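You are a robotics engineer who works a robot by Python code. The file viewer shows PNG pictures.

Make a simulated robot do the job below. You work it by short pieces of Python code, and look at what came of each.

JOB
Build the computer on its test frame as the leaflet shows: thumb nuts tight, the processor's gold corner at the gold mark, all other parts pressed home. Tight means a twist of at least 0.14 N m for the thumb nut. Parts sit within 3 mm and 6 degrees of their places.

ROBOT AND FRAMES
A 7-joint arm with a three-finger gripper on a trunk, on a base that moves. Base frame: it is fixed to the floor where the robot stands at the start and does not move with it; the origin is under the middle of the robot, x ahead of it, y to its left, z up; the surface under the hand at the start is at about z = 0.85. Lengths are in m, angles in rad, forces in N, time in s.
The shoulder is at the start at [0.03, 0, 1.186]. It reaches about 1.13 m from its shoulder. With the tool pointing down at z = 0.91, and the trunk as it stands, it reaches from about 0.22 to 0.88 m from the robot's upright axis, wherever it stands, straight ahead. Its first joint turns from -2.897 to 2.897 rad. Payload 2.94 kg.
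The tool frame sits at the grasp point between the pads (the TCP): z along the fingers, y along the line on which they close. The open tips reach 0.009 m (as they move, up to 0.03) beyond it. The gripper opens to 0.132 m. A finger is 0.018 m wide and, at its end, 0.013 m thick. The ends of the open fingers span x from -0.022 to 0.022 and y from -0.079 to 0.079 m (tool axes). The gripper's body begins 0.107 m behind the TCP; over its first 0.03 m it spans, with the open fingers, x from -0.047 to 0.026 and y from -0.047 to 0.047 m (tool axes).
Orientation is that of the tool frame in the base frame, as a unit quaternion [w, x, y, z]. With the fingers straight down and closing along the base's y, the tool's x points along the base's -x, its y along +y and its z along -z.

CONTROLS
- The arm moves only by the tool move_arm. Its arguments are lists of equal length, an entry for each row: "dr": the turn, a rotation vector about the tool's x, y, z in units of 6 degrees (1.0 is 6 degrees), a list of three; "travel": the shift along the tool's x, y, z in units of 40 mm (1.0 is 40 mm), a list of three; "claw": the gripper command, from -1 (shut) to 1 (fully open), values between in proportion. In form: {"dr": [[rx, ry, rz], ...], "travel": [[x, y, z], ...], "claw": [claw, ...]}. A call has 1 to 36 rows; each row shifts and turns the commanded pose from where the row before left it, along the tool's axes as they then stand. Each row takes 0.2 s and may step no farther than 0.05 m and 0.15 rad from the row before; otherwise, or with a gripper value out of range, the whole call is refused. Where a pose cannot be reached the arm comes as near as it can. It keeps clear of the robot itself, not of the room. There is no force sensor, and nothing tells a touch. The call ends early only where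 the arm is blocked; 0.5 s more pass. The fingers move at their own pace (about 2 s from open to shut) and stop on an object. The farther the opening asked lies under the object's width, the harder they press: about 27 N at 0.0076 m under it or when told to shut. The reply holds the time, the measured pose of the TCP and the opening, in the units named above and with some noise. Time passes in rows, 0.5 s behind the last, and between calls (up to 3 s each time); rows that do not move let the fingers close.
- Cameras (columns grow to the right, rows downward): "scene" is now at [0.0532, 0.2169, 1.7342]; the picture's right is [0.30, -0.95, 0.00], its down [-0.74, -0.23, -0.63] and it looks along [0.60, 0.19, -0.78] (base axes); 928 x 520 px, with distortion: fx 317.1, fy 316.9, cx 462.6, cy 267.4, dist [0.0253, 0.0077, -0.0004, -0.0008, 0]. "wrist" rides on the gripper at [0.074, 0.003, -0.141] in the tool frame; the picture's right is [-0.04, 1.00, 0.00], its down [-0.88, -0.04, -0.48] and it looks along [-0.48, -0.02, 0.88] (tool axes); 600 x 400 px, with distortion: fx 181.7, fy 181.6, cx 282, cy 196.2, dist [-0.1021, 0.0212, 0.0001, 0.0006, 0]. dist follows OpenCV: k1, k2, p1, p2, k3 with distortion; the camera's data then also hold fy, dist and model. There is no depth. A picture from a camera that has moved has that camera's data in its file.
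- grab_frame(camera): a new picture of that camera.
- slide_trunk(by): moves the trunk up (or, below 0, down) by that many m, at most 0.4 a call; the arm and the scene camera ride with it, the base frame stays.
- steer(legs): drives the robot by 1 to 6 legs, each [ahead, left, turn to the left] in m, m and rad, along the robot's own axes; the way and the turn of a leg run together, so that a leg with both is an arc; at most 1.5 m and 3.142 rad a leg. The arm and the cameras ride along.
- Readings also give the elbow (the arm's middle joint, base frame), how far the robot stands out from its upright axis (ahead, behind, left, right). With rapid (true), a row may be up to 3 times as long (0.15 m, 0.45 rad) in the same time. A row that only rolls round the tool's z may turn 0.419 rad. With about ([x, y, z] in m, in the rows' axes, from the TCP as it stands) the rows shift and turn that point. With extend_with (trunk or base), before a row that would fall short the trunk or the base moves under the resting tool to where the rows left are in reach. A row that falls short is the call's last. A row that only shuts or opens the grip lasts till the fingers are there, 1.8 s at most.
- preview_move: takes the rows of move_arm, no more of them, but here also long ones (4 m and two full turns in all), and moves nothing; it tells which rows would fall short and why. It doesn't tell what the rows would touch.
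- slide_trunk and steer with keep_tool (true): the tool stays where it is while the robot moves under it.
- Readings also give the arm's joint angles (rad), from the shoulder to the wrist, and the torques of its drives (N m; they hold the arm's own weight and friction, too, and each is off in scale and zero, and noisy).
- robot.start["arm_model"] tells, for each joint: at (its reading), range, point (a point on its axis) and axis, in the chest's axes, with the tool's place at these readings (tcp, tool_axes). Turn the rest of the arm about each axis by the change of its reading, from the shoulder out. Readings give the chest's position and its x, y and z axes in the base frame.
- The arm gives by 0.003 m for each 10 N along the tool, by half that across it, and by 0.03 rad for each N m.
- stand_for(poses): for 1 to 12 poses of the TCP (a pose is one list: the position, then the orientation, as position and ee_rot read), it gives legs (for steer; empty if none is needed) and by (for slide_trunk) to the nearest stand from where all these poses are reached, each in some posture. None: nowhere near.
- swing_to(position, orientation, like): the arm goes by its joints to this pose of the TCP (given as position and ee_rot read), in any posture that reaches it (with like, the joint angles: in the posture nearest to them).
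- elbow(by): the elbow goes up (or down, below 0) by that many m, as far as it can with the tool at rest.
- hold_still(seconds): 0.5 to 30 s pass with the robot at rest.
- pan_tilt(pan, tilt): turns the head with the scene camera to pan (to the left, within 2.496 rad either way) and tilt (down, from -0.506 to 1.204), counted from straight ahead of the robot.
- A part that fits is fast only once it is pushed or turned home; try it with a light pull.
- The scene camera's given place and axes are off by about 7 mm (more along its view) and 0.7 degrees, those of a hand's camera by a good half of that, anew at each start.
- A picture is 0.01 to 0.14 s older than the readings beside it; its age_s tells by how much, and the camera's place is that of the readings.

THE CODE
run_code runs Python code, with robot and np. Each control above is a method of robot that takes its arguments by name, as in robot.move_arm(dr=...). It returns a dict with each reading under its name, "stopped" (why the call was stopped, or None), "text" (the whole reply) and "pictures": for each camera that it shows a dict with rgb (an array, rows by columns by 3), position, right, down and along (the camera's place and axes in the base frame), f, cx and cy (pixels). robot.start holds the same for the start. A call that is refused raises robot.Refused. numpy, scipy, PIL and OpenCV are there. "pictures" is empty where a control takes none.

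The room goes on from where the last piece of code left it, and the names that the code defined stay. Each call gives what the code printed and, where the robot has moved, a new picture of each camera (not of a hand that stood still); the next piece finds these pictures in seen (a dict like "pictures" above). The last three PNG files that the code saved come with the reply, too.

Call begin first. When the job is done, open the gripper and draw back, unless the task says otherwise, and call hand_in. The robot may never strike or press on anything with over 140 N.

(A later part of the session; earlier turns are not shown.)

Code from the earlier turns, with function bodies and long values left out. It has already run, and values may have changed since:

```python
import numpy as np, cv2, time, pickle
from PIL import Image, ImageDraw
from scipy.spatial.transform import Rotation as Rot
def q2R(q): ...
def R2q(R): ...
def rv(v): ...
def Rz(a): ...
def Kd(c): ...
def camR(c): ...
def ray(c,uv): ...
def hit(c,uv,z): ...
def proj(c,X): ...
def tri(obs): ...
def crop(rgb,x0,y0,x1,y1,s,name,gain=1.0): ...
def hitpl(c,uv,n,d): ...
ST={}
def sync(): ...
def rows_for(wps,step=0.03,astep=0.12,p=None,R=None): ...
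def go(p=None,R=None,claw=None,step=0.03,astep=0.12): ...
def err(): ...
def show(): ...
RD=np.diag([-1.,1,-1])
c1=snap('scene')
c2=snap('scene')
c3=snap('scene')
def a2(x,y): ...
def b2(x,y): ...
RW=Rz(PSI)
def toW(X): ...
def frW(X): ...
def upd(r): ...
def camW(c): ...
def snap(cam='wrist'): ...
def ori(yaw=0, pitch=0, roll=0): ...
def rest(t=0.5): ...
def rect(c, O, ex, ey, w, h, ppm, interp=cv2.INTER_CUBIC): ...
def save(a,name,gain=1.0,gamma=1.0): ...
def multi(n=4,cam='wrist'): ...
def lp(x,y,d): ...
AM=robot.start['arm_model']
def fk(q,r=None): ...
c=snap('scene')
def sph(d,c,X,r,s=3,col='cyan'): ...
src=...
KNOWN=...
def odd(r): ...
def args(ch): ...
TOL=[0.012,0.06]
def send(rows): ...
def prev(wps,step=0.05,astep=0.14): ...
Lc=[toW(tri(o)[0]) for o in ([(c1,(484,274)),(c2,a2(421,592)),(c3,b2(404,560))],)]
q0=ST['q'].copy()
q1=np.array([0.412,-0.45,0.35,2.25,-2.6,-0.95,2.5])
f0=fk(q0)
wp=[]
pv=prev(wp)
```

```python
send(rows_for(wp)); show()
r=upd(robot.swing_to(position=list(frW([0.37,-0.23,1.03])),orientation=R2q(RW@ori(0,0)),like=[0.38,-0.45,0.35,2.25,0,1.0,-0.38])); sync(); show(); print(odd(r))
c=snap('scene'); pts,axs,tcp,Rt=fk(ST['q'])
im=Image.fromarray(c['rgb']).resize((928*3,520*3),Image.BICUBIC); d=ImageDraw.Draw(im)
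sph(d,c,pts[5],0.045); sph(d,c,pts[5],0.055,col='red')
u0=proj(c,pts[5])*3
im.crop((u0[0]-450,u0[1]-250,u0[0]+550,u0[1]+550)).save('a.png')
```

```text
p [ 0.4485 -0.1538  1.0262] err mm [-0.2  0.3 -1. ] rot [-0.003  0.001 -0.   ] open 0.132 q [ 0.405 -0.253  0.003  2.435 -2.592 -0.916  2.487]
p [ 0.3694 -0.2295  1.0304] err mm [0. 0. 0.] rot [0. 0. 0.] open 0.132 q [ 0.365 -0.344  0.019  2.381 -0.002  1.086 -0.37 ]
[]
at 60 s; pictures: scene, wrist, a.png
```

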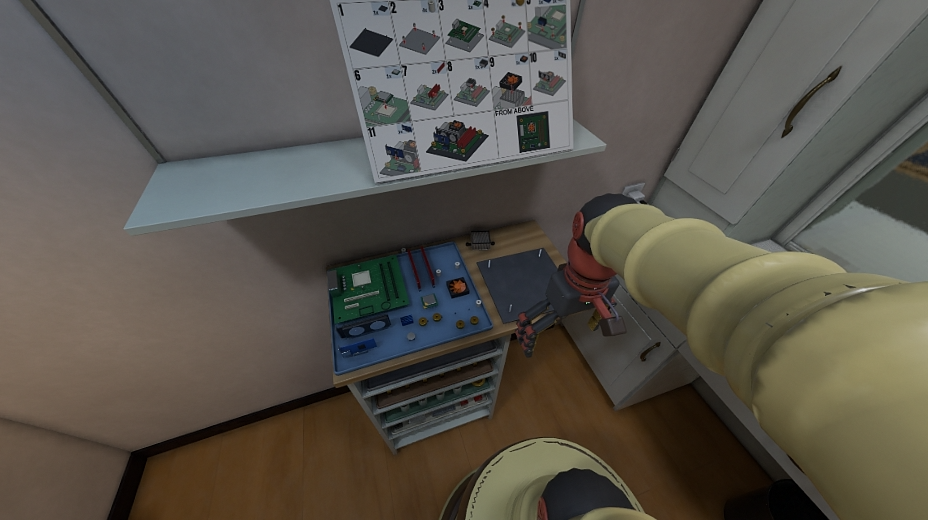

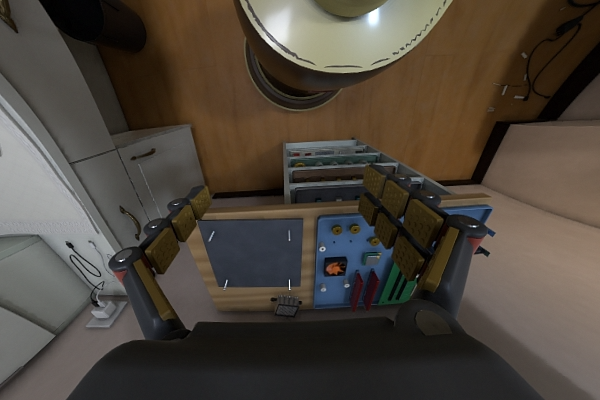

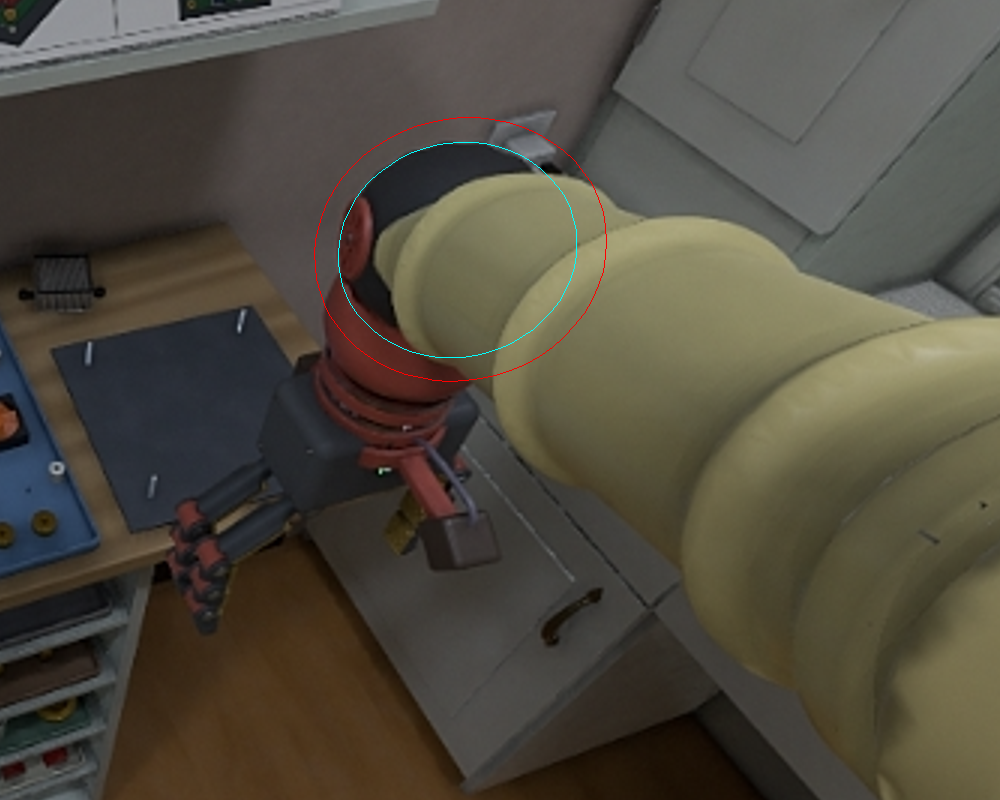

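```python
src=r'''
SH=dict(u=0.657,z0=1.203,z1=1.228)
def dshelf(X):
    X=np.atleast_2d(X); du=np.maximum(SH['u']-X[:,0],0); dz=np.maximum(np.maximum(SH['z0']-X[:,2],X[:,2]-1.5),0)
    return np.minimum(np.hypot(du,dz),0.85-X[:,0])
QR=np.array(AM['range'])
def ik(p,R,q):
    q=q.copy()
    for it in range(12):
        pts,axs,t,Rt=fk(q); e=np.r_[p-t,Rot.from_matrix(R@Rt.T).as_rotvec()*0.3]
        if np.linalg.norm(e)<2e-4: break
        J=np.vstack([np.cross(axs,t-pts).T,axs.T*0.3]); q=q+J.T@np.linalg.solve(J@J.T+1e-5*np.eye(6),e)
    return q
def clear(p,R,q):
    pts,axs,t,Rt=fk(q); w=p-0.268*R[:,2]
    d=[dshelf(w)[0]-0.046]
    d.append(np.min(dshelf(w[None]-np.outer([0.04,0.06,0.08,0.1,0.13,0.16,0.2,0.25,0.3],axs[4]))-np.array([.04,.038,.04,.042,.043,.044,.045,.05,.055])))
    B=np.array([[x,y,z] for x in(-0.05,0.03) for y in(-0.055,0.055) for z in(-0.107,-0.17)]+[[x,y,z] for x in(0.06,0.10) for y in(-.025,.025) for z in(-0.125,-0.18)]+[[x,y,z] for x in(-.022,.022) for y in(-.0,.0) for z in(0.03,-0.05)])
    d.append(np.min(dshelf(p+B@R.T))); d.append(np.min(dshelf(w[None]+np.outer([.03,.06,.09],R[:,2])))-0.046)
    return min(d)
MINCL=[0.012]
def check(rows,verbose=False):
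    q=ST['q'].copy(); m=1; c0=clear(ST['p'],ST['R'],q)
    for i,a in enumerate(rows):
        q=ik(a[3],a[4],q); cl=clear(a[3],a[4],q); m=min(m,cl)
        if not verbose:
            if cl<MINCL[0] and cl<c0-0.001: raise RuntimeError(f'shelf clearance {cl:.3f} at row {i} {a[3]}')
            if abs(q[5])<0.25 or abs(q[4])>2.3 or abs(q[6])>2.97: raise RuntimeError(f'wrist joints {q} at row {i}')
    return m,q
def path(wps,step=0.03,astep=0.12):
    rows=rows_for(wps,step,astep); check(rows); return send(rows)
def go(p=None,R=None,claw=None,step=0.03,astep=0.12):
    p=ST['cp'] if p is None else p; R=ST['cR'] if R is None else R; claw=ST['claw'] if claw is None else claw
    return path([(p,R,claw)],step,astep)
def show():
    e,a=err(); print('p',ST['p'],'err mm',np.round(e*1000,1),'rot',np.round(a,3),'open',ST['open'],'q',np.round(ST['q'],2),'clr %.3f'%clear(ST['p'],ST['R'],ST['q']))
def top(c,u0,u1,v0,v1,z,ppm):
    # picture from above: up=+u, right=-v ; top-left=(u1,v1)
    return rect(c,[u1,v1,z],[0,-1,0],[-1,0,0],v1-v0,u1-u0,ppm)
def grid(a,u1,v1,ppm,stepmm=20,gain=1.3,gamma=0.85):
    a=(np.clip(np.asarray(a,float)*gain/255,0,1)**gamma*255).astype(np.uint8)
    im=Image.fromarray(a); d=ImageDraw.Draw(im); H,W=a.shape[:2]
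    for v in range(int(np.floor(v1*1000/stepmm))*stepmm,int(v1*1000-W/ppm),-stepmm):
        x=(v1*1000-v)*ppm; d.line([(x,0),(x,8)],fill='yellow'); d.text((x+2,8),str(v),fill='yellow')
        for u in range(int(np.floor(u1*1000/stepmm))*stepmm,int(u1*1000-H/ppm),-stepmm):
            y=(u1*1000-u)*ppm; d.line([(x-1,y),(x+1,y)],fill='yellow'); d.line([(x,y-1),(x,y+1)],fill='yellow')
    for u in range(int(np.floor(u1*1000/stepmm))*stepmm,int(u1*1000-H/ppm),-stepmm):
        y=(u1*1000-u)*ppm; d.line([(0,y),(8,y)],fill='yellow'); d.text((10,y-5),str(u),fill='yellow')
    return im
'''
open('lib6.py','w').write(src); exec(src)
upd(robot.slide_trunk(by=-0.06,keep_tool=True)); sync(); show(); print(ST['r']['trunk travel left (down, up)'])
SV={}
for nm,p,o in [('fr',[0.68,-0.31,0.97],(0,25)),('mid',[0.68,-0.10,0.97],(0,25)),('left',[0.68,0.10,0.98],(0,25))]:
    go(p,ori(*o)); show(); SV[nm]=multi(3)
grid(top(SV['fr'],0.48,0.86,-0.48,-0.14,0.852,3),0.86,-0.14,3).save('v0.png')
grid(top(SV['mid'],0.48,0.86,-0.24,0.10,0.854,3),0.86,0.10,3).save('v1.png')
grid(top(SV['left'],0.48,0.86,-0.08,0.26,0.854,3),0.86,0.26,3).save('v2.png')
```

```text
p [ 0.3691 -0.2296  1.0302] err mm [0. 0. 0.] rot [0. 0. 0.] open 0.132 q [ 0.36 -0.36 -0.03  2.29 -0.    1.24 -0.37] clr 0.238
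[-0.023, 0.517]
p [ 0.6823 -0.3113  0.9676] err mm [ 2.3 -1.3 -2.4] rot [0.    0.002 0.001] open 0.132 q [ 0.37  0.12  0.11  1.89  0.26  0.63 -0.56] clr 0.031
p [ 0.6805 -0.099   0.969 ] err mm [ 0.5  1.  -1. ] rot [-0.002  0.     0.   ] open 0.132 q [-0.07  0.03  0.13  1.97 -0.05  0.57  0.11] clr 0.033
p [0.6795 0.1005 0.9814] err mm [-0.5  0.5  1.4] rot [-0.003  0.002 -0.002] open 0.132 q [-0.47  0.13  0.13  1.81 -0.3   0.7   0.66] clr 0.027
at 69 s; pictures: scene, wrist, v0.png, v1.png, v2.png
```

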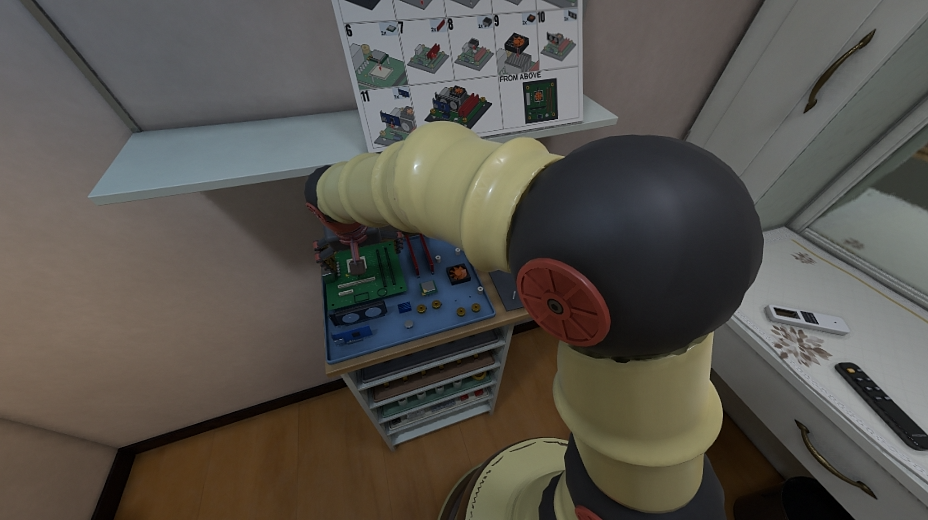

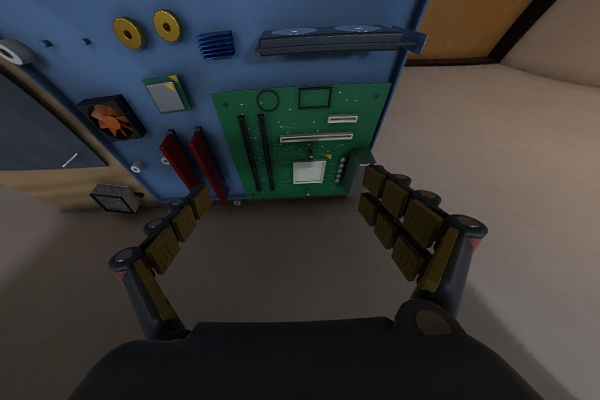

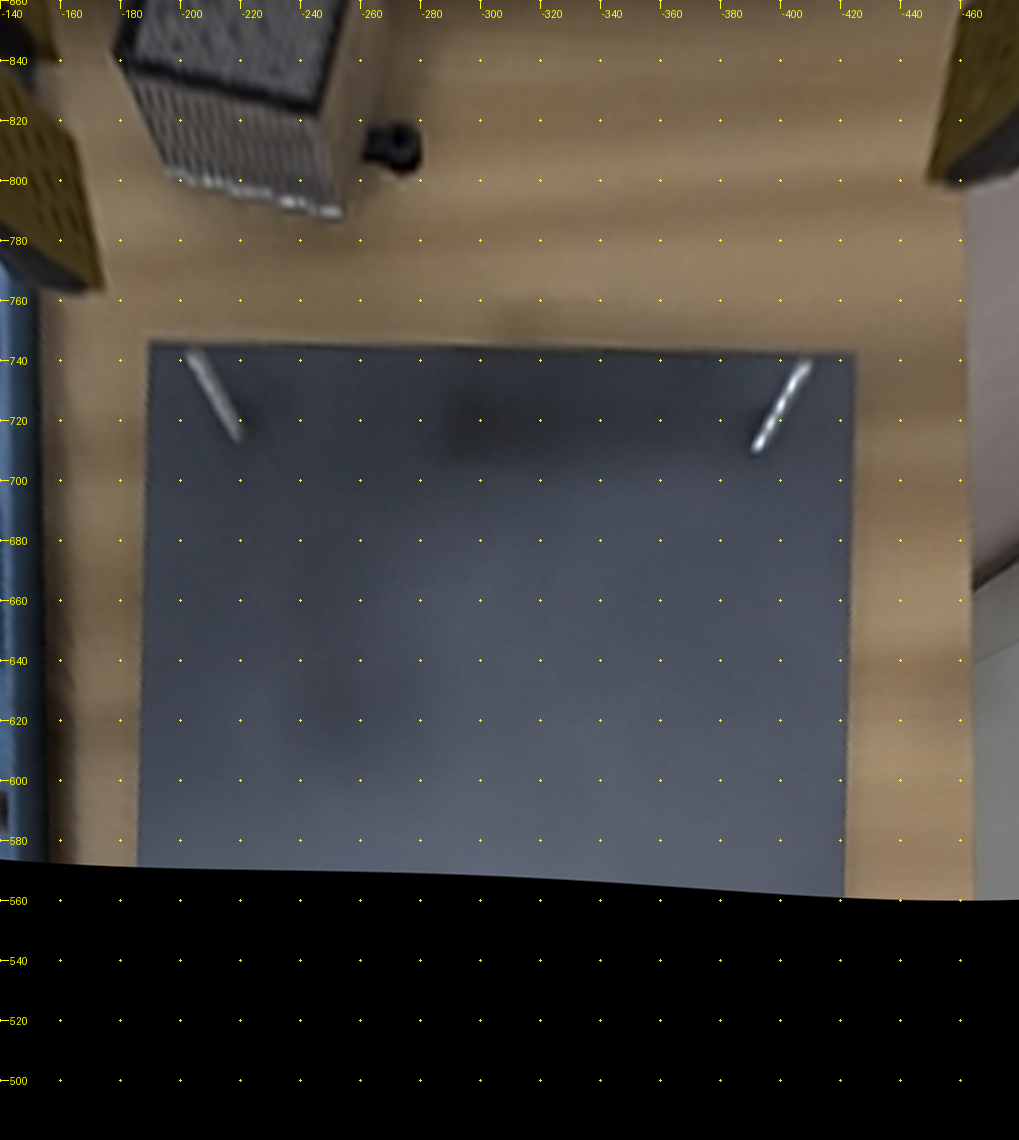

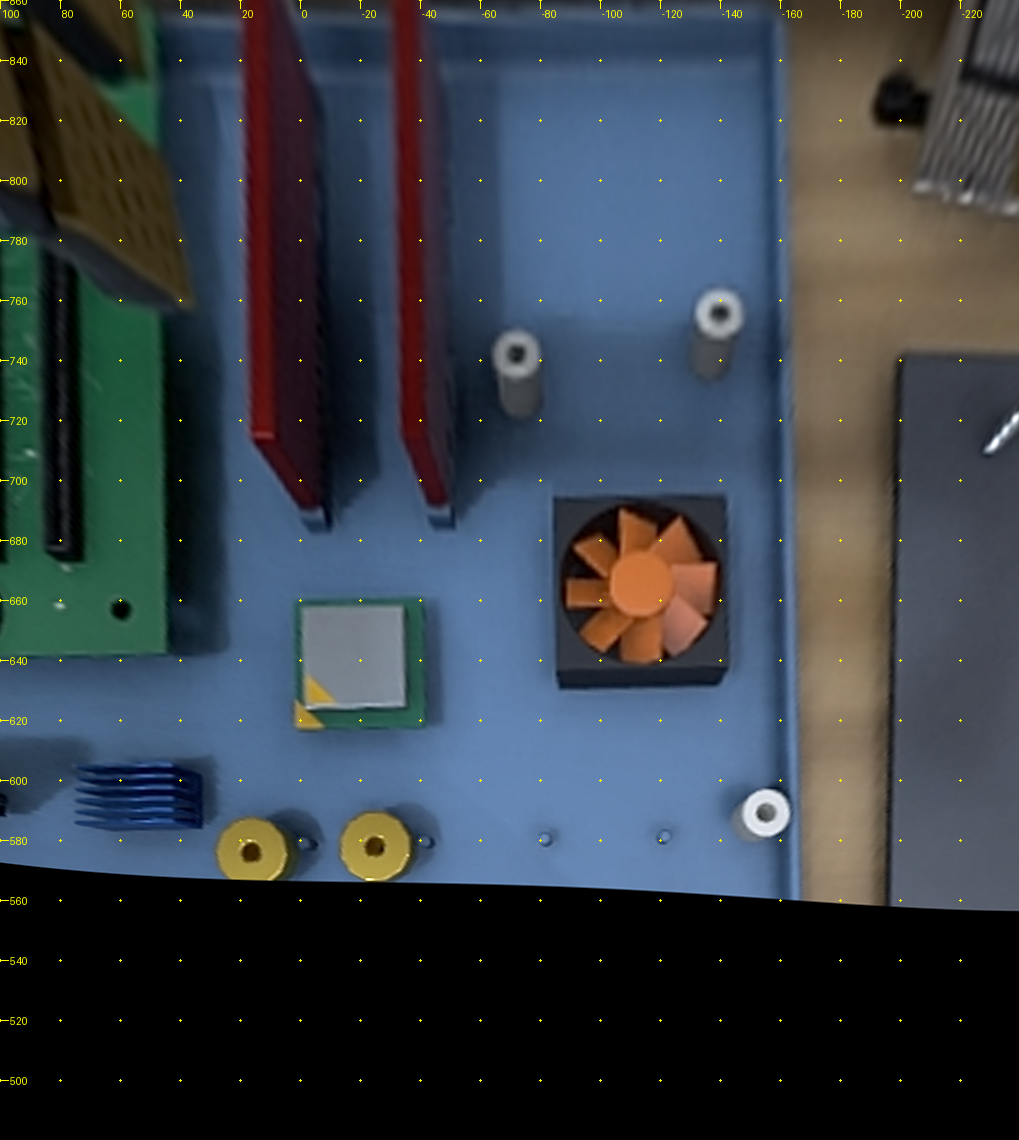

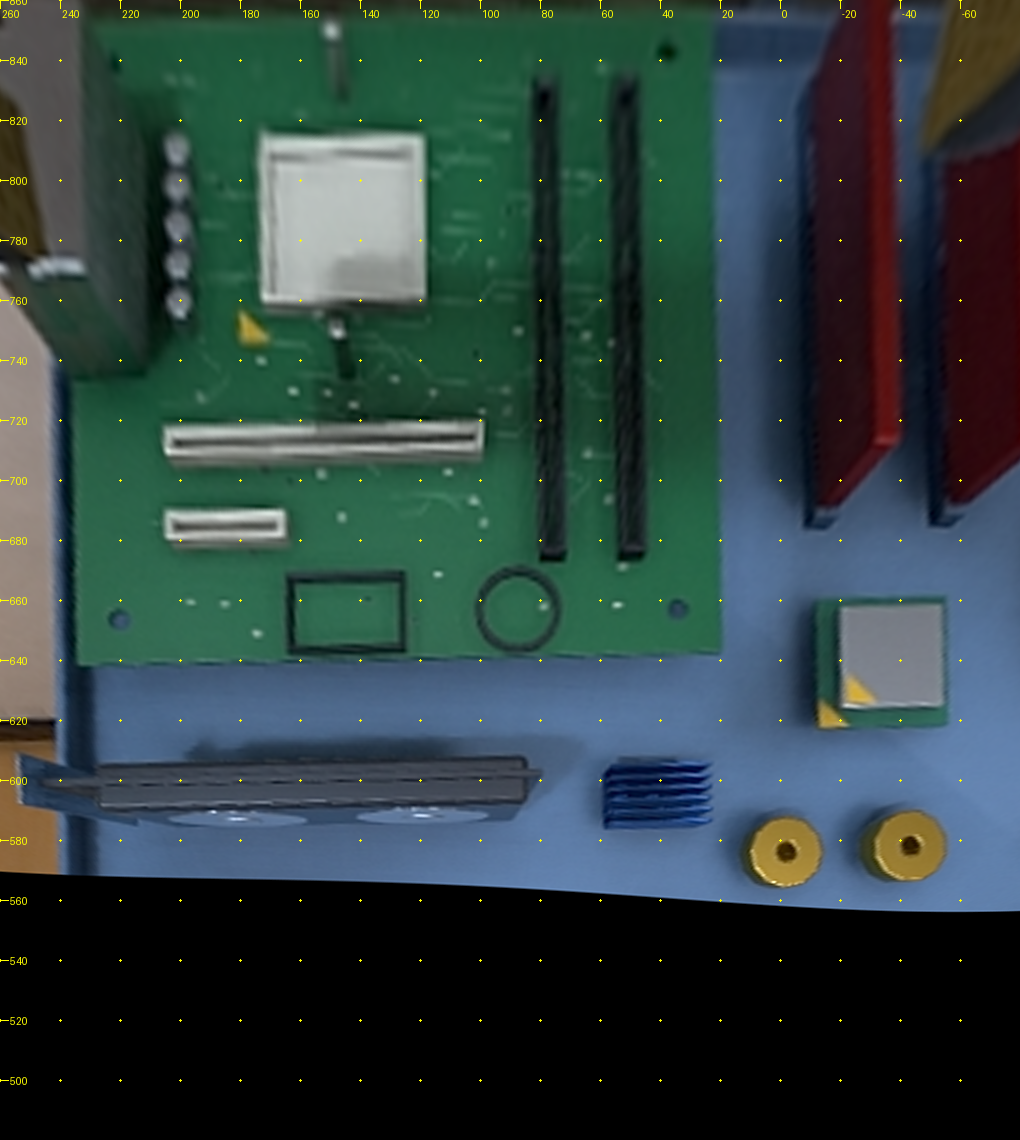

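```python
CV=list(SV.values())
views=[([0.58,0.10,0.98],(0,0)),([0.57,0.02,0.98],(45,0)),([0.57,0.02,0.98],(90,0)),([0.57,0.02,0.98],(135,0)),([0.55,-0.04,0.98],(160,0)),([0.57,-0.05,0.99],(80,15)),
       ([0.57,-0.05,0.97],(0,0)),([0.57,-0.02,0.98],(-45,0)),([0.57,-0.02,0.98],(-90,0)),([0.57,-0.02,0.98],(-135,0)),([0.55,-0.1,0.98],(-160,0)),([0.57,-0.05,0.99],(-80,15)),([0.55,-0.02,1.05],(0,0)),([0.58,-0.25,0.96],(0,0))]
for p,o in views:
    try:
        go(p,ori(*o),astep=0.14); rest(0.5); CV.append(multi(2)); show()
    except RuntimeError as e: print(p,o,e)
print(len(CV))
M=[]
for c in CV: M.append(np.r_[(c['position']-c['tp'])@c['tR'],Rot.from_matrix(c['tR'].T@camR(c)).as_rotvec()])
M=np.array(M); print(M.mean(0),M.std(0))
```

```text
p [0.582  0.1015 0.9806] err mm [2.  1.5 0.6] rot [-0.001  0.004  0.002] open 0.132 q [-0.46  0.15  0.09  1.76  0.    1.13  0.45] clr 0.028
p [0.5713 0.0219 0.9784] err mm [ 1.3  1.9 -1.6] rot [-0.001  0.006  0.001] open 0.132 q [-0.32  0.06  0.12  1.86  0.    1.11 -0.47] clr 0.038
p [0.5709 0.0219 0.9807] err mm [0.9 1.9 0.7] rot [0.003 0.002 0.   ] open 0.132 q [-0.32  0.05  0.13  1.85  0.    1.11 -1.26] clr 0.040
p [0.5707 0.0206 0.9799] err mm [ 0.7  0.6 -0.1] rot [ 0.     0.    -0.002] open 0.132 q [-0.32  0.05  0.14  1.85  0.    1.11 -2.04] clr 0.040
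p [ 0.5503 -0.039   0.9798] err mm [ 0.3  1.  -0.2] rot [-0.     0.004 -0.001] open 0.132 q [-0.21 -0.03  0.15  1.92  0.    1.1  -2.59] clr 0.044
p [ 0.571  -0.0496  0.9914] err mm [1.  0.4 1.4] rot [ 0.002  0.004 -0.   ] open 0.132 q [-0.03 -0.04  0.16  1.92  0.3   1.07 -1.51] clr 0.046
p [ 0.5706 -0.0503  0.9691] err mm [ 0.6 -0.3 -0.9] rot [ 0.001  0.004 -0.   ] open 0.132 q [-0.18  0.01  0.16  1.89  0.    1.08  0.17] clr 0.039
p [ 0.5712 -0.0197  0.9795] err mm [ 1.2  0.3 -0.5] rot [0.006 0.005 0.002] open 0.132 q [-0.23  0.01  0.16  1.86  0.01  1.11  1.01] clr 0.038
p [ 0.5709 -0.0195  0.9793] err mm [ 0.9  0.5 -0.7] rot [0.    0.007 0.005] open 0.132 q [-0.24  0.01  0.17  1.85  0.    1.11  1.8 ] clr 0.038
p [ 0.5714 -0.0194  0.9796] err mm [ 1.4  0.6 -0.4] rot [0.003 0.005 0.001] open 0.132 q [-0.24  0.    0.18  1.85  0.    1.11  2.58] clr 0.038
p [ 0.5498 -0.0988  0.9825] err mm [-0.2  1.2  2.5] rot [ 0.004 -0.     0.002] open 0.132 q [-0.07 -0.08  0.19  1.92  0.    1.1   2.85] clr 0.041
p [ 0.571  -0.0496  0.991 ] err mm [1.  0.4 1. ] rot [0.001 0.001 0.003] open 0.132 q [-0.32 -0.    0.19  1.85 -0.28  1.16  1.83] clr 0.047
p [ 0.5507 -0.0207  1.0502] err mm [ 0.7 -0.7  0.2] rot [ 0.  0. -0.] open 0.132 q [-0.25 -0.06  0.13  1.8   0.    1.26  0.24] clr 0.056
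p [ 0.5809 -0.2532  0.9594] err mm [ 0.9 -3.2 -0.6] rot [ 0.002 -0.    -0.   ] open 0.132 q [ 0.25  0.03  0.22  1.83  0.    1.06 -0.26] clr 0.030
17
[ 0.0741  0.0039 -0.1403 -0.3825 -0.3992  1.5782] [0.0008 0.0012 0.0007 0.0017 0.0015 0.001 ]
at 103 s; pictures: scene, wrist
```

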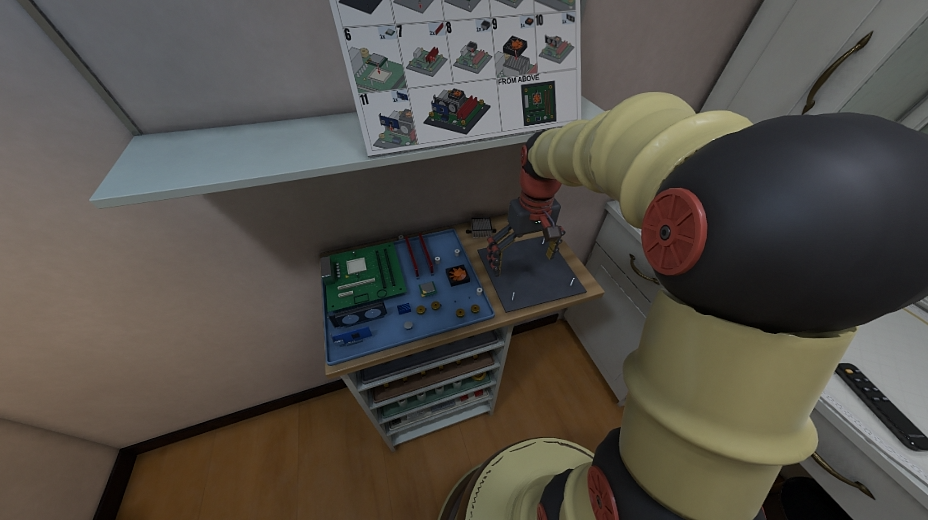

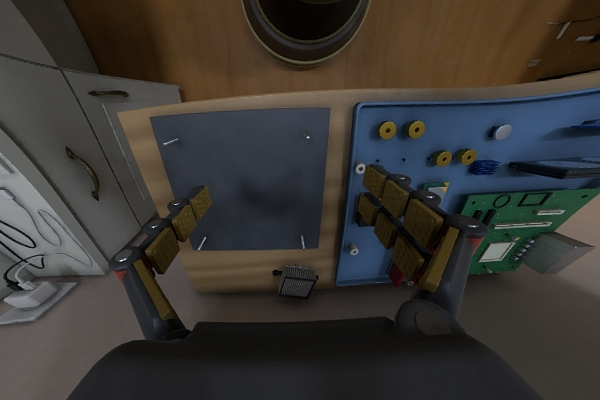

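```python
print(M)
for i in range(6):
    rest(0.5); c=snap(); print(ST['r']['time'],ST['p'],ST['r']['ee_rot'],c['position'],Rot.from_matrix(RD.T@camR(c)).as_rotvec(),toW(ST['r']['chest position']),c['age_s'])
print(robot.grab_frame(camera='wrist')['text'])
```

```text
[[ 0.0735  0.0057 -0.1392 -0.3814 -0.4024  1.579 ]
 [ 0.0748  0.0039 -0.1397 -0.3814 -0.3977  1.5789]
 [ 0.0738  0.0048 -0.1402 -0.383  -0.4003  1.579 ]
 [ 0.0756  0.0029 -0.1401 -0.3849 -0.3986  1.5805]
 [ 0.0732  0.0046 -0.1415 -0.3832 -0.3977  1.5784]
 [ 0.0741  0.0047 -0.1399 -0.3856 -0.3981  1.5758]
 [ 0.0725  0.0026 -0.14   -0.3817 -0.3987  1.5781]
 [ 0.0737  0.0019 -0.1401 -0.3821 -0.3993  1.5773]
 [ 0.0732  0.0036 -0.1404 -0.3806 -0.4004  1.5778]
 [ 0.0739  0.0044 -0.1412 -0.3797 -0.3986  1.5777]
 [ 0.0748  0.0045 -0.1415 -0.3827 -0.4001  1.5772]
 [ 0.0749  0.0019 -0.1403 -0.3823 -0.3983  1.5768]
 [ 0.075   0.002  -0.1415 -0.3848 -0.4019  1.5779]
 [ 0.0738  0.0036 -0.1397 -0.3844 -0.3993  1.5781]
 [ 0.0749  0.0038 -0.1401 -0.381  -0.3971  1.5787]
 [ 0.0738  0.0055 -0.1405 -0.3826 -0.3973  1.5791]
 [ 0.0746  0.0054 -0.1399 -0.3805 -0.4006  1.5785]]
103.4 [ 0.5809 -0.2532  0.9595] [0.0, -0.226, 0.974, 0.001] [ 0.5062 -0.2481  1.0993] [-0.3824 -0.3995  1.579 ] [ 0.0831 -0.1297  0.9641] 0.042
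103.9 [ 0.5809 -0.2532  0.9594] [0.0, -0.226, 0.974, 0.001] [ 0.5062 -0.2481  1.0993] [-0.3823 -0.3993  1.5791] [ 0.0831 -0.1297  0.9641] 0.018
104.5 [ 0.5809 -0.2532  0.9594] [0.0, -0.226, 0.974, 0.001] [ 0.5062 -0.2481  1.0993] [-0.3823 -0.3994  1.5791] [ 0.0831 -0.1297  0.9641] 0.027
105.0 [ 0.5809 -0.2532  0.9594] [0.0, -0.226, 0.974, 0.001] [ 0.5062 -0.2481  1.0993] [-0.3823 -0.3993  1.5791] [ 0.0831 -0.1297  0.9641] 0.036
105.5 [ 0.5809 -0.2532  0.9595] [0.0, -0.226, 0.974, 0.001] [ 0.5062 -0.2481  1.0993] [-0.3824 -0.3994  1.5791] [ 0.0831 -0.1297  0.9641] 0.045
106.0 [ 0.5809 -0.2532  0.9594] [0.0, -0.226, 0.974, 0.001] [ 0.5062 -0.2481  1.0993] [-0.3823 -0.3993  1.5791] [ 0.0831 -0.1297  0.9641] 0.021
taken
at 106 s; pictures: scene, wrist
```

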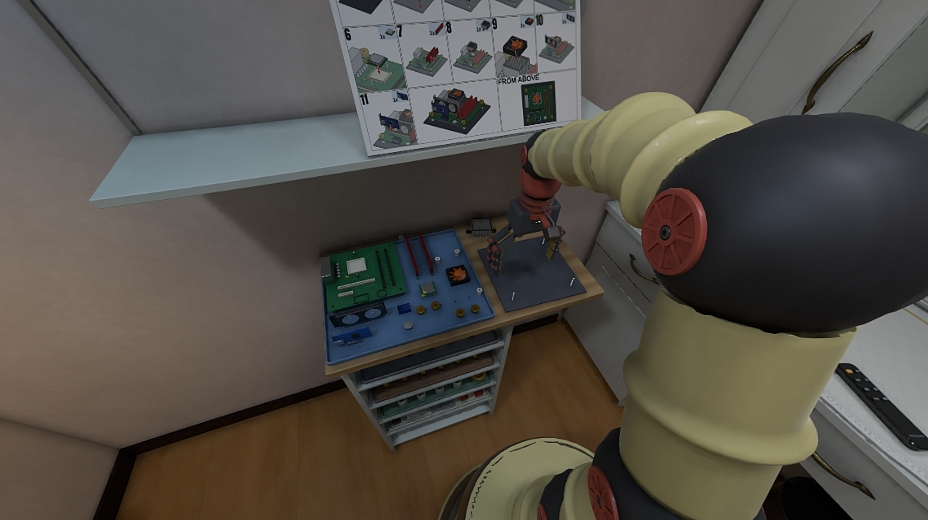

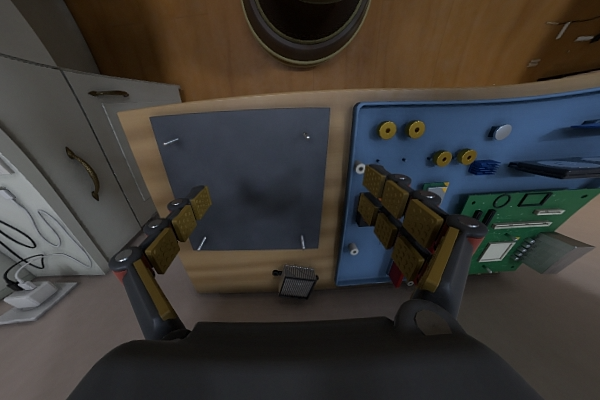

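```python
src=r'''
from scipy.optimize import least_squares
def gray(a): return np.asarray(a,np.float32)
def patch(c,X,half,ppm=3):
    return gray(top(c,X[0]-half,X[0]+half+1e-7,X[1]-half,X[1]+half+1e-7,X[2],ppm))
def match(c,X,ref,half,srch,ppm=3):
    big=patch(c,X,half+srch,ppm); r=cv2.matchTemplate(big,ref,cv2.TM_CCOEFF_NORMED)
    _,mx,_,(x,y)=cv2.minMaxLoc(r)
    if not(0<x<r.shape[1]-1 and 0<y<r.shape[0]-1): return None,0
    dx=0.5*(r[y,x-1]-r[y,x+1])/(r[y,x-1]-2*r[y,x]+r[y,x+1]); dy=0.5*(r[y-1,x]-r[y+1,x])/(r[y-1,x]-2*r[y,x]+r[y+1,x])
    c0=(r.shape[0]-1)/2
    return X+np.array([-(y+dy-c0),-(x+dx-c0),0])/ppm/1000,mx
def corr(c,m):
    c=dict(c); R=camR(c); c['position']=c['position']+R@m[:3]; R=R@rv(m[3:6]); c['right'],c['down'],c['along']=R.T
    if len(m)>6: c['f']=c['f']*(1+m[6]); c['fy']=c['fy']*(1+m[6]); c['cx']=c['cx']+m[7]*100; c['cy']=c['cy']+m[8]*100
    return c
def unplane(c,u,v,z0,z):
    return hit(c,proj(c,[u,v,z0]),z)
'''
open('lib7.py','w').write(src); exec(src)
mask=np.ones((400,600),np.uint8)
for poly in ([(214,180),(105,250),(140,340),(40,400),(560,400),(470,335),(492,220),(440,190),(362,158),(354,220),(400,290),(390,312),(195,315),(170,280),(218,205)],):
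    cv2.fillPoly(mask,[np.array(poly)],0)
def vis(c,X,half):
    C=X+np.array([[a,b,0] for a in(-half,0,half) for b in(-half,0,half)]); 
    if np.min((C-c['position'])@c['along']/np.linalg.norm(C-c['position'],axis=1))<0.45: return False
    uv=proj(c,C)
    if uv.min()<2 or uv[:,0].max()>597 or uv[:,1].max()>397: return False
    return mask[uv[:,1].astype(int),uv[:,0].astype(int)].all() and -ray(c,uv[4])[0][2]>0.6
F={}
for nm,ri,u,v,z,h in [('nutA',2,.576,-.002,.872,.011),('nutB',2,.578,-.043,.872,.011),('holeFR',2,.657,.034,.8785,.009),('holeFL',2,.654,.220,.8785,.009),('tri',2,.750,.176,.8785,.008),
   ('ring',2,.657,.0875,.88,.017),('rectA',2,.656,.145,.88,.022),('x1',2,.685,.185,.884,.012),('dot1',2,.659,.191,.8785,.010),('dot2',2,.690,.101,.8785,.008),('cpu',1,.631,-.005,.872,.007),('cpu2',1,.641,-.018,.872,.016),
   ('hub',1,.665,-.113,.874,.014),('sp1',1,.742,-.072,.878,.008),('sp2',1,.756,-.140,.878,.008),('sp3',1,.589,-.155,.878,.008),('pg1',1,.581,-.082,.862,.006),('pg2',1,.581,-.121,.862,.006),('frBL',0,.747,-.189,.863,.010),('frBR',0,.743,-.425,.863,.010)]:
    F[nm]=dict(ri=ri,X=unplane(CV[ri],u,v,.854 if ri else .852,z),h=h)
for nm,ri,uv,z,h in [('nutC',16,(387,130),.872,.011),('nutD',16,(416,129),.872,.011),('cell',16,(503,132),.866,.013),('frFR',16,(150,116),.863,.01),('frFL',16,(330,108),.863,.01)]:
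    F[nm]=dict(ri=ri,X=hit(CV[ri],uv,z),h=h)
m=np.zeros(6)
for it,(srch,thr) in enumerate([(0.010,0.8),(0.004,0.8),(0.003,0.85)]):
    C=[corr(c,m) for c in CV]; obs=[]
    for nm,f in F.items():
        ref=patch(C[f['ri']],f['X'],f['h'])
        for i,c in enumerate(C):
            if not vis(c,f['X'],f['h']): continue
            Y,s=match(c,f['X'],ref,f['h'],srch)
            if s>thr: obs.append((nm,i,proj(c,Y)))
    names=list(F)
    def res(x):
        C=[corr(c,x[:6]) for c in CV]; X=x[6:].reshape(-1,3)
        return np.r_[np.concatenate([proj(C[i],X[names.index(nm)])-uv for nm,i,uv in obs]),x[:3]/0.004*.2,x[3:6]/0.007*.2,(X-X0).ravel()*5]
    X0=np.array([F[n]['X'] for n in names])
    s=least_squares(res,np.r_[m,X0.ravel()],loss='soft_l1',f_scale=0.4,x_scale=0.001); m=s.x[:6]
    for n,X in zip(names,s.x[6:].reshape(-1,3)): F[n]['X']=X
    e=s.fun[:2*len(obs)].reshape(-1,2); print(it,len(obs),m,np.sqrt((e**2).mean()),np.median(abs(e)))
for n in names: k=[j for j,o in enumerate(obs) if o[0]==n]; print(n,F[n]['X'],len(k),np.sqrt((e[k]**2).mean()).round(2))
for i in range(len(CV)): k=[j for j,o in enumerate(obs) if o[1]==i]; print(i,len(k),e[k].mean(0).round(2),e[k].std(0).round(2))
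```

```text
0 149 [-0.0023 -0.0015  0.0097  0.0023  0.0017  0.0004] 0.5097679148164838 0.2585435806426588
1 157 [-0.0022 -0.0015  0.0097  0.002   0.001   0.0002] 0.5147972184444676 0.2507557460389833
2 135 [-0.0023 -0.0017  0.0098  0.0022  0.0013 -0.0002] 0.47998566926632524 0.23887527049117807
nutA [0.5804 0.004  0.8639] 4 0.48
nutB [ 0.5824 -0.0332  0.866 ] 5 0.37
holeFR [0.6482 0.0424 0.8795] 1 0.0
holeFL [0.6515 0.2071 0.8675] 2 0.11
tri [0.733  0.1651 0.8726] 6 0.34
ring [0.6507 0.0872 0.8712] 9 0.4
rectA [0.6511 0.1384 0.8717] 5 0.37
x1 [0.673  0.1721 0.8771] 6 0.66
dot1 [0.6539 0.1786 0.8712] 4 0.52
dot2 [0.6806 0.0991 0.8713] 7 0.53
cpu [ 0.6326 -0.0147  0.8657] 13 0.45
cpu2 [ 0.641  -0.0269  0.8659] 11 0.42
hub [ 0.6629 -0.1136  0.8655] 9 0.48
sp1 [ 0.7324 -0.0752  0.867 ] 8 0.45
sp2 [ 0.7447 -0.1367  0.8677] 10 0.45
sp3 [ 0.5938 -0.1514  0.8674] 12 0.64
pg1 [ 0.5853 -0.0853  0.8625] 1 0.0
pg2 [ 0.5853 -0.1213  0.8628] 1 0.0
frBL [ 0.7409 -0.1969  0.8531] 6 0.72
frBR [ 0.7337 -0.417   0.8623] 1 0.0
nutC [ 0.5445 -0.1238  0.8655] 1 0.0
nutD [ 0.5439 -0.0851  0.8643] 2 0.26
cell [0.5489 0.0448 0.8601] 2 0.24
frFR [ 0.5133 -0.4167  0.855 ] 2 0.1
frFL [ 0.5186 -0.1934  0.8513] 7 0.58
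0 3 [ 0.02 -0.84] [0.05 0.99]
1 11 [0.06 0.48] [0.12 0.29]
2 12 [-0.07 -0.14] [0.14 0.24]
3 7 [0.47 0.46] [0.95 0.33]
4 11 [-0.37 -0.63] [0.24 0.23]
5 7 [-0.71  0.2 ] [0.12 0.04]
6 7 [-0.04  0.12] [0.14 0.13]
7 9 [0.28 0.23] [0.28 0.17]
8 9 [ 0.55 -0.67] [0.28 0.65]
9 6 [ 0.51 -0.02] [0.13 0.08]
10 15 [-0.06 -0.23] [0.34 0.31]
11 7 [0.83 0.09] [0.26 0.17]
12 4 [ 0.02 -0.1 ] [0.1  0.23]
13 5 [-0.73 -0.34] [0.11 0.21]
14 6 [-0.11  0.07] [0.19 0.13]
15 9 [-0.1   0.33] [0.12 0.16]
16 7 [-0.07  0.09] [0.18 0.14]
at 106 s; pictures: none, as the robot has not moved
```

```python
M0=M.mean(0); MP=M0[:3]; MR=rv(M0[3:])
def camfrom(c,p,R):
    c=dict(c); c['position']=p+R@MP; c['right'],c['down'],c['along']=(R@MR).T; return c
def tcpfrom(c):
    R=camR(c)@MR.T; return c['position']-R@MP,R
allv=[([0.68,-0.31,0.97],(0,25)),([0.68,-0.10,0.97],(0,25)),([0.68,0.10,0.98],(0,25))]+views
cnt={n:sum(o[0]==n for o in obs) for n in names}
ob=[o for o in obs if cnt[o[0]]>2]; nn=[n for n in names if cnt[n]>2]
X0=np.array([F[n]['X'] for n in nn])
oi=np.array([o[1] for o in ob]); on=np.array([nn.index(o[0]) for o in ob]); ouv=np.array([o[2] for o in ob])
def solve(C0,nm=6,free=False):
    def res(x):
        X=x[nm:nm+3*len(nn)].reshape(-1,3); D=x[nm+3*len(nn):].reshape(-1,6); out=np.zeros((len(ob),2))
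        for i,c in enumerate(C0):
            c=corr(c,x[:nm])
            if free:
                c['position']=c['position']+D[i,:3]; c['right'],c['down'],c['along']=(rv(D[i,3:])@camR(c)).T
            out[oi==i]=proj(c,X[on[oi==i]])-ouv[oi==i]
        return np.r_[out.ravel(),x[:3]/0.006*.15,x[3:6]/0.007*.15,x[6:nm]*10,(D/[.001,.001,.001,.002,.002,.002]*.15).ravel()]
    s=least_squares(res,np.r_[m,np.zeros(nm-6),X0.ravel(),np.zeros(6*len(C0) if free else 0)],loss='soft_l1',f_scale=0.4,x_scale=0.001)
    e=s.fun[:2*len(ob)]; print(s.x[:nm],np.sqrt((e**2).mean()).round(3),np.median(abs(e)).round(3)); return s
s=solve(CV); s=solve(CV,9)
s=solve([camfrom(c,c['tp'],c['tR']) for c in CV])
s=solve([camfrom(c,np.array(v[0]),ori(*v[1])) for c,v in zip(CV,allv)])
s=solve([camfrom(c,(c['tp']+tcpfrom(c)[0])/2,tcpfrom(c)[1]) for c in CV])
s=solve(CV,6,True); D=s.x[6+3*len(nn):].reshape(-1,6)
for i,c in enumerate(CV): print(i,allv[i][1],np.round(D[i]*1000,1),np.round((c['tp']-tcpfrom(c)[0])*1000,1),np.round((allv[i][0]-tcpfrom(c)[0])*1000,1),np.round(Rot.from_matrix(ori(*allv[i][1])@tcpfrom(c)[1].T).as_rotvec()*1000,1))
```

```text
[-0.0024 -0.0016  0.0098  0.0022  0.0014 -0.0003] 0.501 0.272
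[-0.0024 -0.0028  0.0112  0.0094  0.0019 -0.0002 -0.0028  0.001  -0.0206] 0.486 0.248
[-0.0027 -0.0022  0.0098 -0.0008  0.002  -0.0006] 0.414 0.235
[-0.0034 -0.0016  0.009  -0.0022  0.0031 -0.    ] 0.61 0.278
[-0.0026 -0.0018  0.0098  0.0011  0.0022 -0.0008] 0.384 0.176
[-0.0026  0.0002  0.0088  0.0051  0.0029 -0.0012] 0.179 0.053
0 (0, 25) [-0.9 -0.6  0.9  0.2 -0.2 -0.1] [-1.2 -1.3  0.6] [-3.5 -0.1  3. ] [ 1.1 -0.3  1.8]
1 (0, 25) [ 0.8  0.5  0.3  0.7 -0.5 -0.8] [ 0.6 -0.1  1.1] [ 0.1 -1.1  2.1] [ 1.4 -1.7 -0. ]
2 (0, 25) [-0.1 -0.4 -0.1 -0.5  0.7  0.5] [-0.4 -0.9 -0.2] [ 0.1 -1.3 -1.6] [ 2.7 -1.4  3. ]
3 (0, 0) [ 0.6  1.8  1.6 -3.2  3.3 -1.1] [1.3 0.8 0.2] [-0.6 -0.7 -0.4] [-1.4 -3.2 -0. ]
4 (45, 0) [-0.1 -1.6 -0.8  0.7  0.6 -0.7] [ 0.1 -1.3 -1.1] [-1.2 -3.2  0.5] [ 0.3 -7.2 -1.4]
5 (90, 0) [ 0.8 -0.3 -0.1  0.8 -0.1 -1.1] [ 1.3 -0.2  0.3] [ 0.5 -2.1 -0.4] [-4.9 -4.2 -3.1]
6 (135, 0) [ 0.1 -0.4 -0.1  0.5  0.6  0.3] [ 0.2 -1.9  0.4] [-0.5 -2.5  0.5] [0.4 0.7 2.1]
7 (160, 0) [-0.8 -0.1 -0.5 -0.3 -2.  -0. ] [-0.3 -2.   0.3] [-0.6 -3.   0.5] [-0.2 -4.2  0.2]
8 (80, 15) [-0.3  0.5 -0.4 -1.1  3.1 -2.6] [-0.7 -0.7 -0.3] [-1.7 -1.1 -1.7] [-1.  -2.4  0.9]
9 (0, 0) [0.2 0.5 0.1 1.2 0.1 0.3] [ 0.1 -0.3 -0.7] [-0.5 -0.   0.2] [ 0.5 -6.  -0.4]
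10 (-45, 0) [-1.   0.1  0.1 -1.7 -0.6  1.5] [-0.  -0.8 -1.2] [-1.2 -1.  -0.7] [-5.3 -5.3 -2.8]
11 (-90, 0) [ 0.6 -0.   0.8 -0.6 -0.6  1.2] [ 1.9 -0.8  0.1] [ 1.  -1.3  0.8] [-0.8 -7.1 -6.4]
12 (-135, 0) [ 0.1 -0.4 -0.9  0.7 -0.7  0.5] [ 1.1 -1.7 -1.4] [-0.3 -2.2 -1. ] [-1.2 -7.  -1. ]
13 (-160, 0) [ 0.1  0.7 -1.2  2.1 -0.8  1.2] [0.5 0.1 0.6] [ 0.8 -1.1 -1.9] [-2.5 -0.6 -2.6]
14 (-80, 15) [-0.6 -0.3  0.7 -1.5  0.1  2.8] [ 0.2 -0.9  0.7] [-0.8 -1.3 -0.3] [-3.1 -0.6 -3. ]
15 (0, 0) [-0.1 -0.4 -0.   0.1 -3.  -1.3] [-0.1 -1.8 -0.1] [-0.9 -1.  -0.3] [-1.5 -1.2  0.4]
16 (0, 0) [ 0.4  0.3 -0.2  0.8 -0.3  0.4] [ 0.6 -1.2  0.4] [-0.3  2.   1. ] [0.  0.  0.8]
at 106 s; pictures: none, as the robot has not moved
```

```python
mm=np.array([-0.0026,-0.0012,0.0095,0.002,0.0024,-0.0009])
CP=MP+MR@mm[:3]; CR=MR@rv(mm[3:]); print(CP,CR)
def toolcam(c):
    c=dict(c); c['position']=CP.copy(); c['right'],c['down'],c['along']=CR.T; return c
go([0.55,-0.30,0.96],ori(0,0))
FV={}
for cl in (1,0.3,-0.2,-0.55,-0.75,-1):
    go(claw=cl); rest(1.0); FV[cl]=multi(3); FV[cl]['sc']=multi(2,'scene'); print(cl,ST['open'],ST['p'])
ims=[]
for cl,c in FV.items():
    a=Image.fromarray((np.clip(c['rgb']*1.8/255,0,1)**.8*255).astype(np.uint8)).crop((180,140,400,260)).resize((660,360),Image.BICUBIC); ims.append(np.asarray(a))
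Image.fromarray(np.vstack([np.hstack(ims[i:i+2]) for i in (0,2,4)])).save('a.png')
ims=[]
for cl,c in FV.items():
    u=proj(c['sc'],c['tp']).astype(int)
    a=Image.fromarray((np.clip(c['sc']['rgb']*1.8/255,0,1)**.8*255).astype(np.uint8)).crop((u[0]-45,u[1]-50,u[0]+45,u[1]+30)).resize((450,400),Image.BICUBIC); ims.append(np.asarray(a))
Image.fromarray(np.vstack([np.hstack(ims[i:i+3]) for i in (0,3)])).save('b.png')
```

```text
[ 0.0708  0.0011 -0.1314] [[-0.0417 -0.8798 -0.4736]
 [ 0.9991 -0.0376 -0.0181]
 [-0.0019 -0.4739  0.8806]]
1 0.132 [ 0.5522 -0.3011  0.9615]
0.3 0.0858 [ 0.552  -0.3014  0.9612]
-0.2 0.0527 [ 0.5521 -0.3012  0.9617]
-0.55 0.0296 [ 0.5522 -0.301   0.9612]
-0.75 0.017 [ 0.5522 -0.3016  0.9609]
-1 0.0002 [ 0.5522 -0.3014  0.9604]
at 119 s; pictures: scene, wrist, a.png, b.png
```

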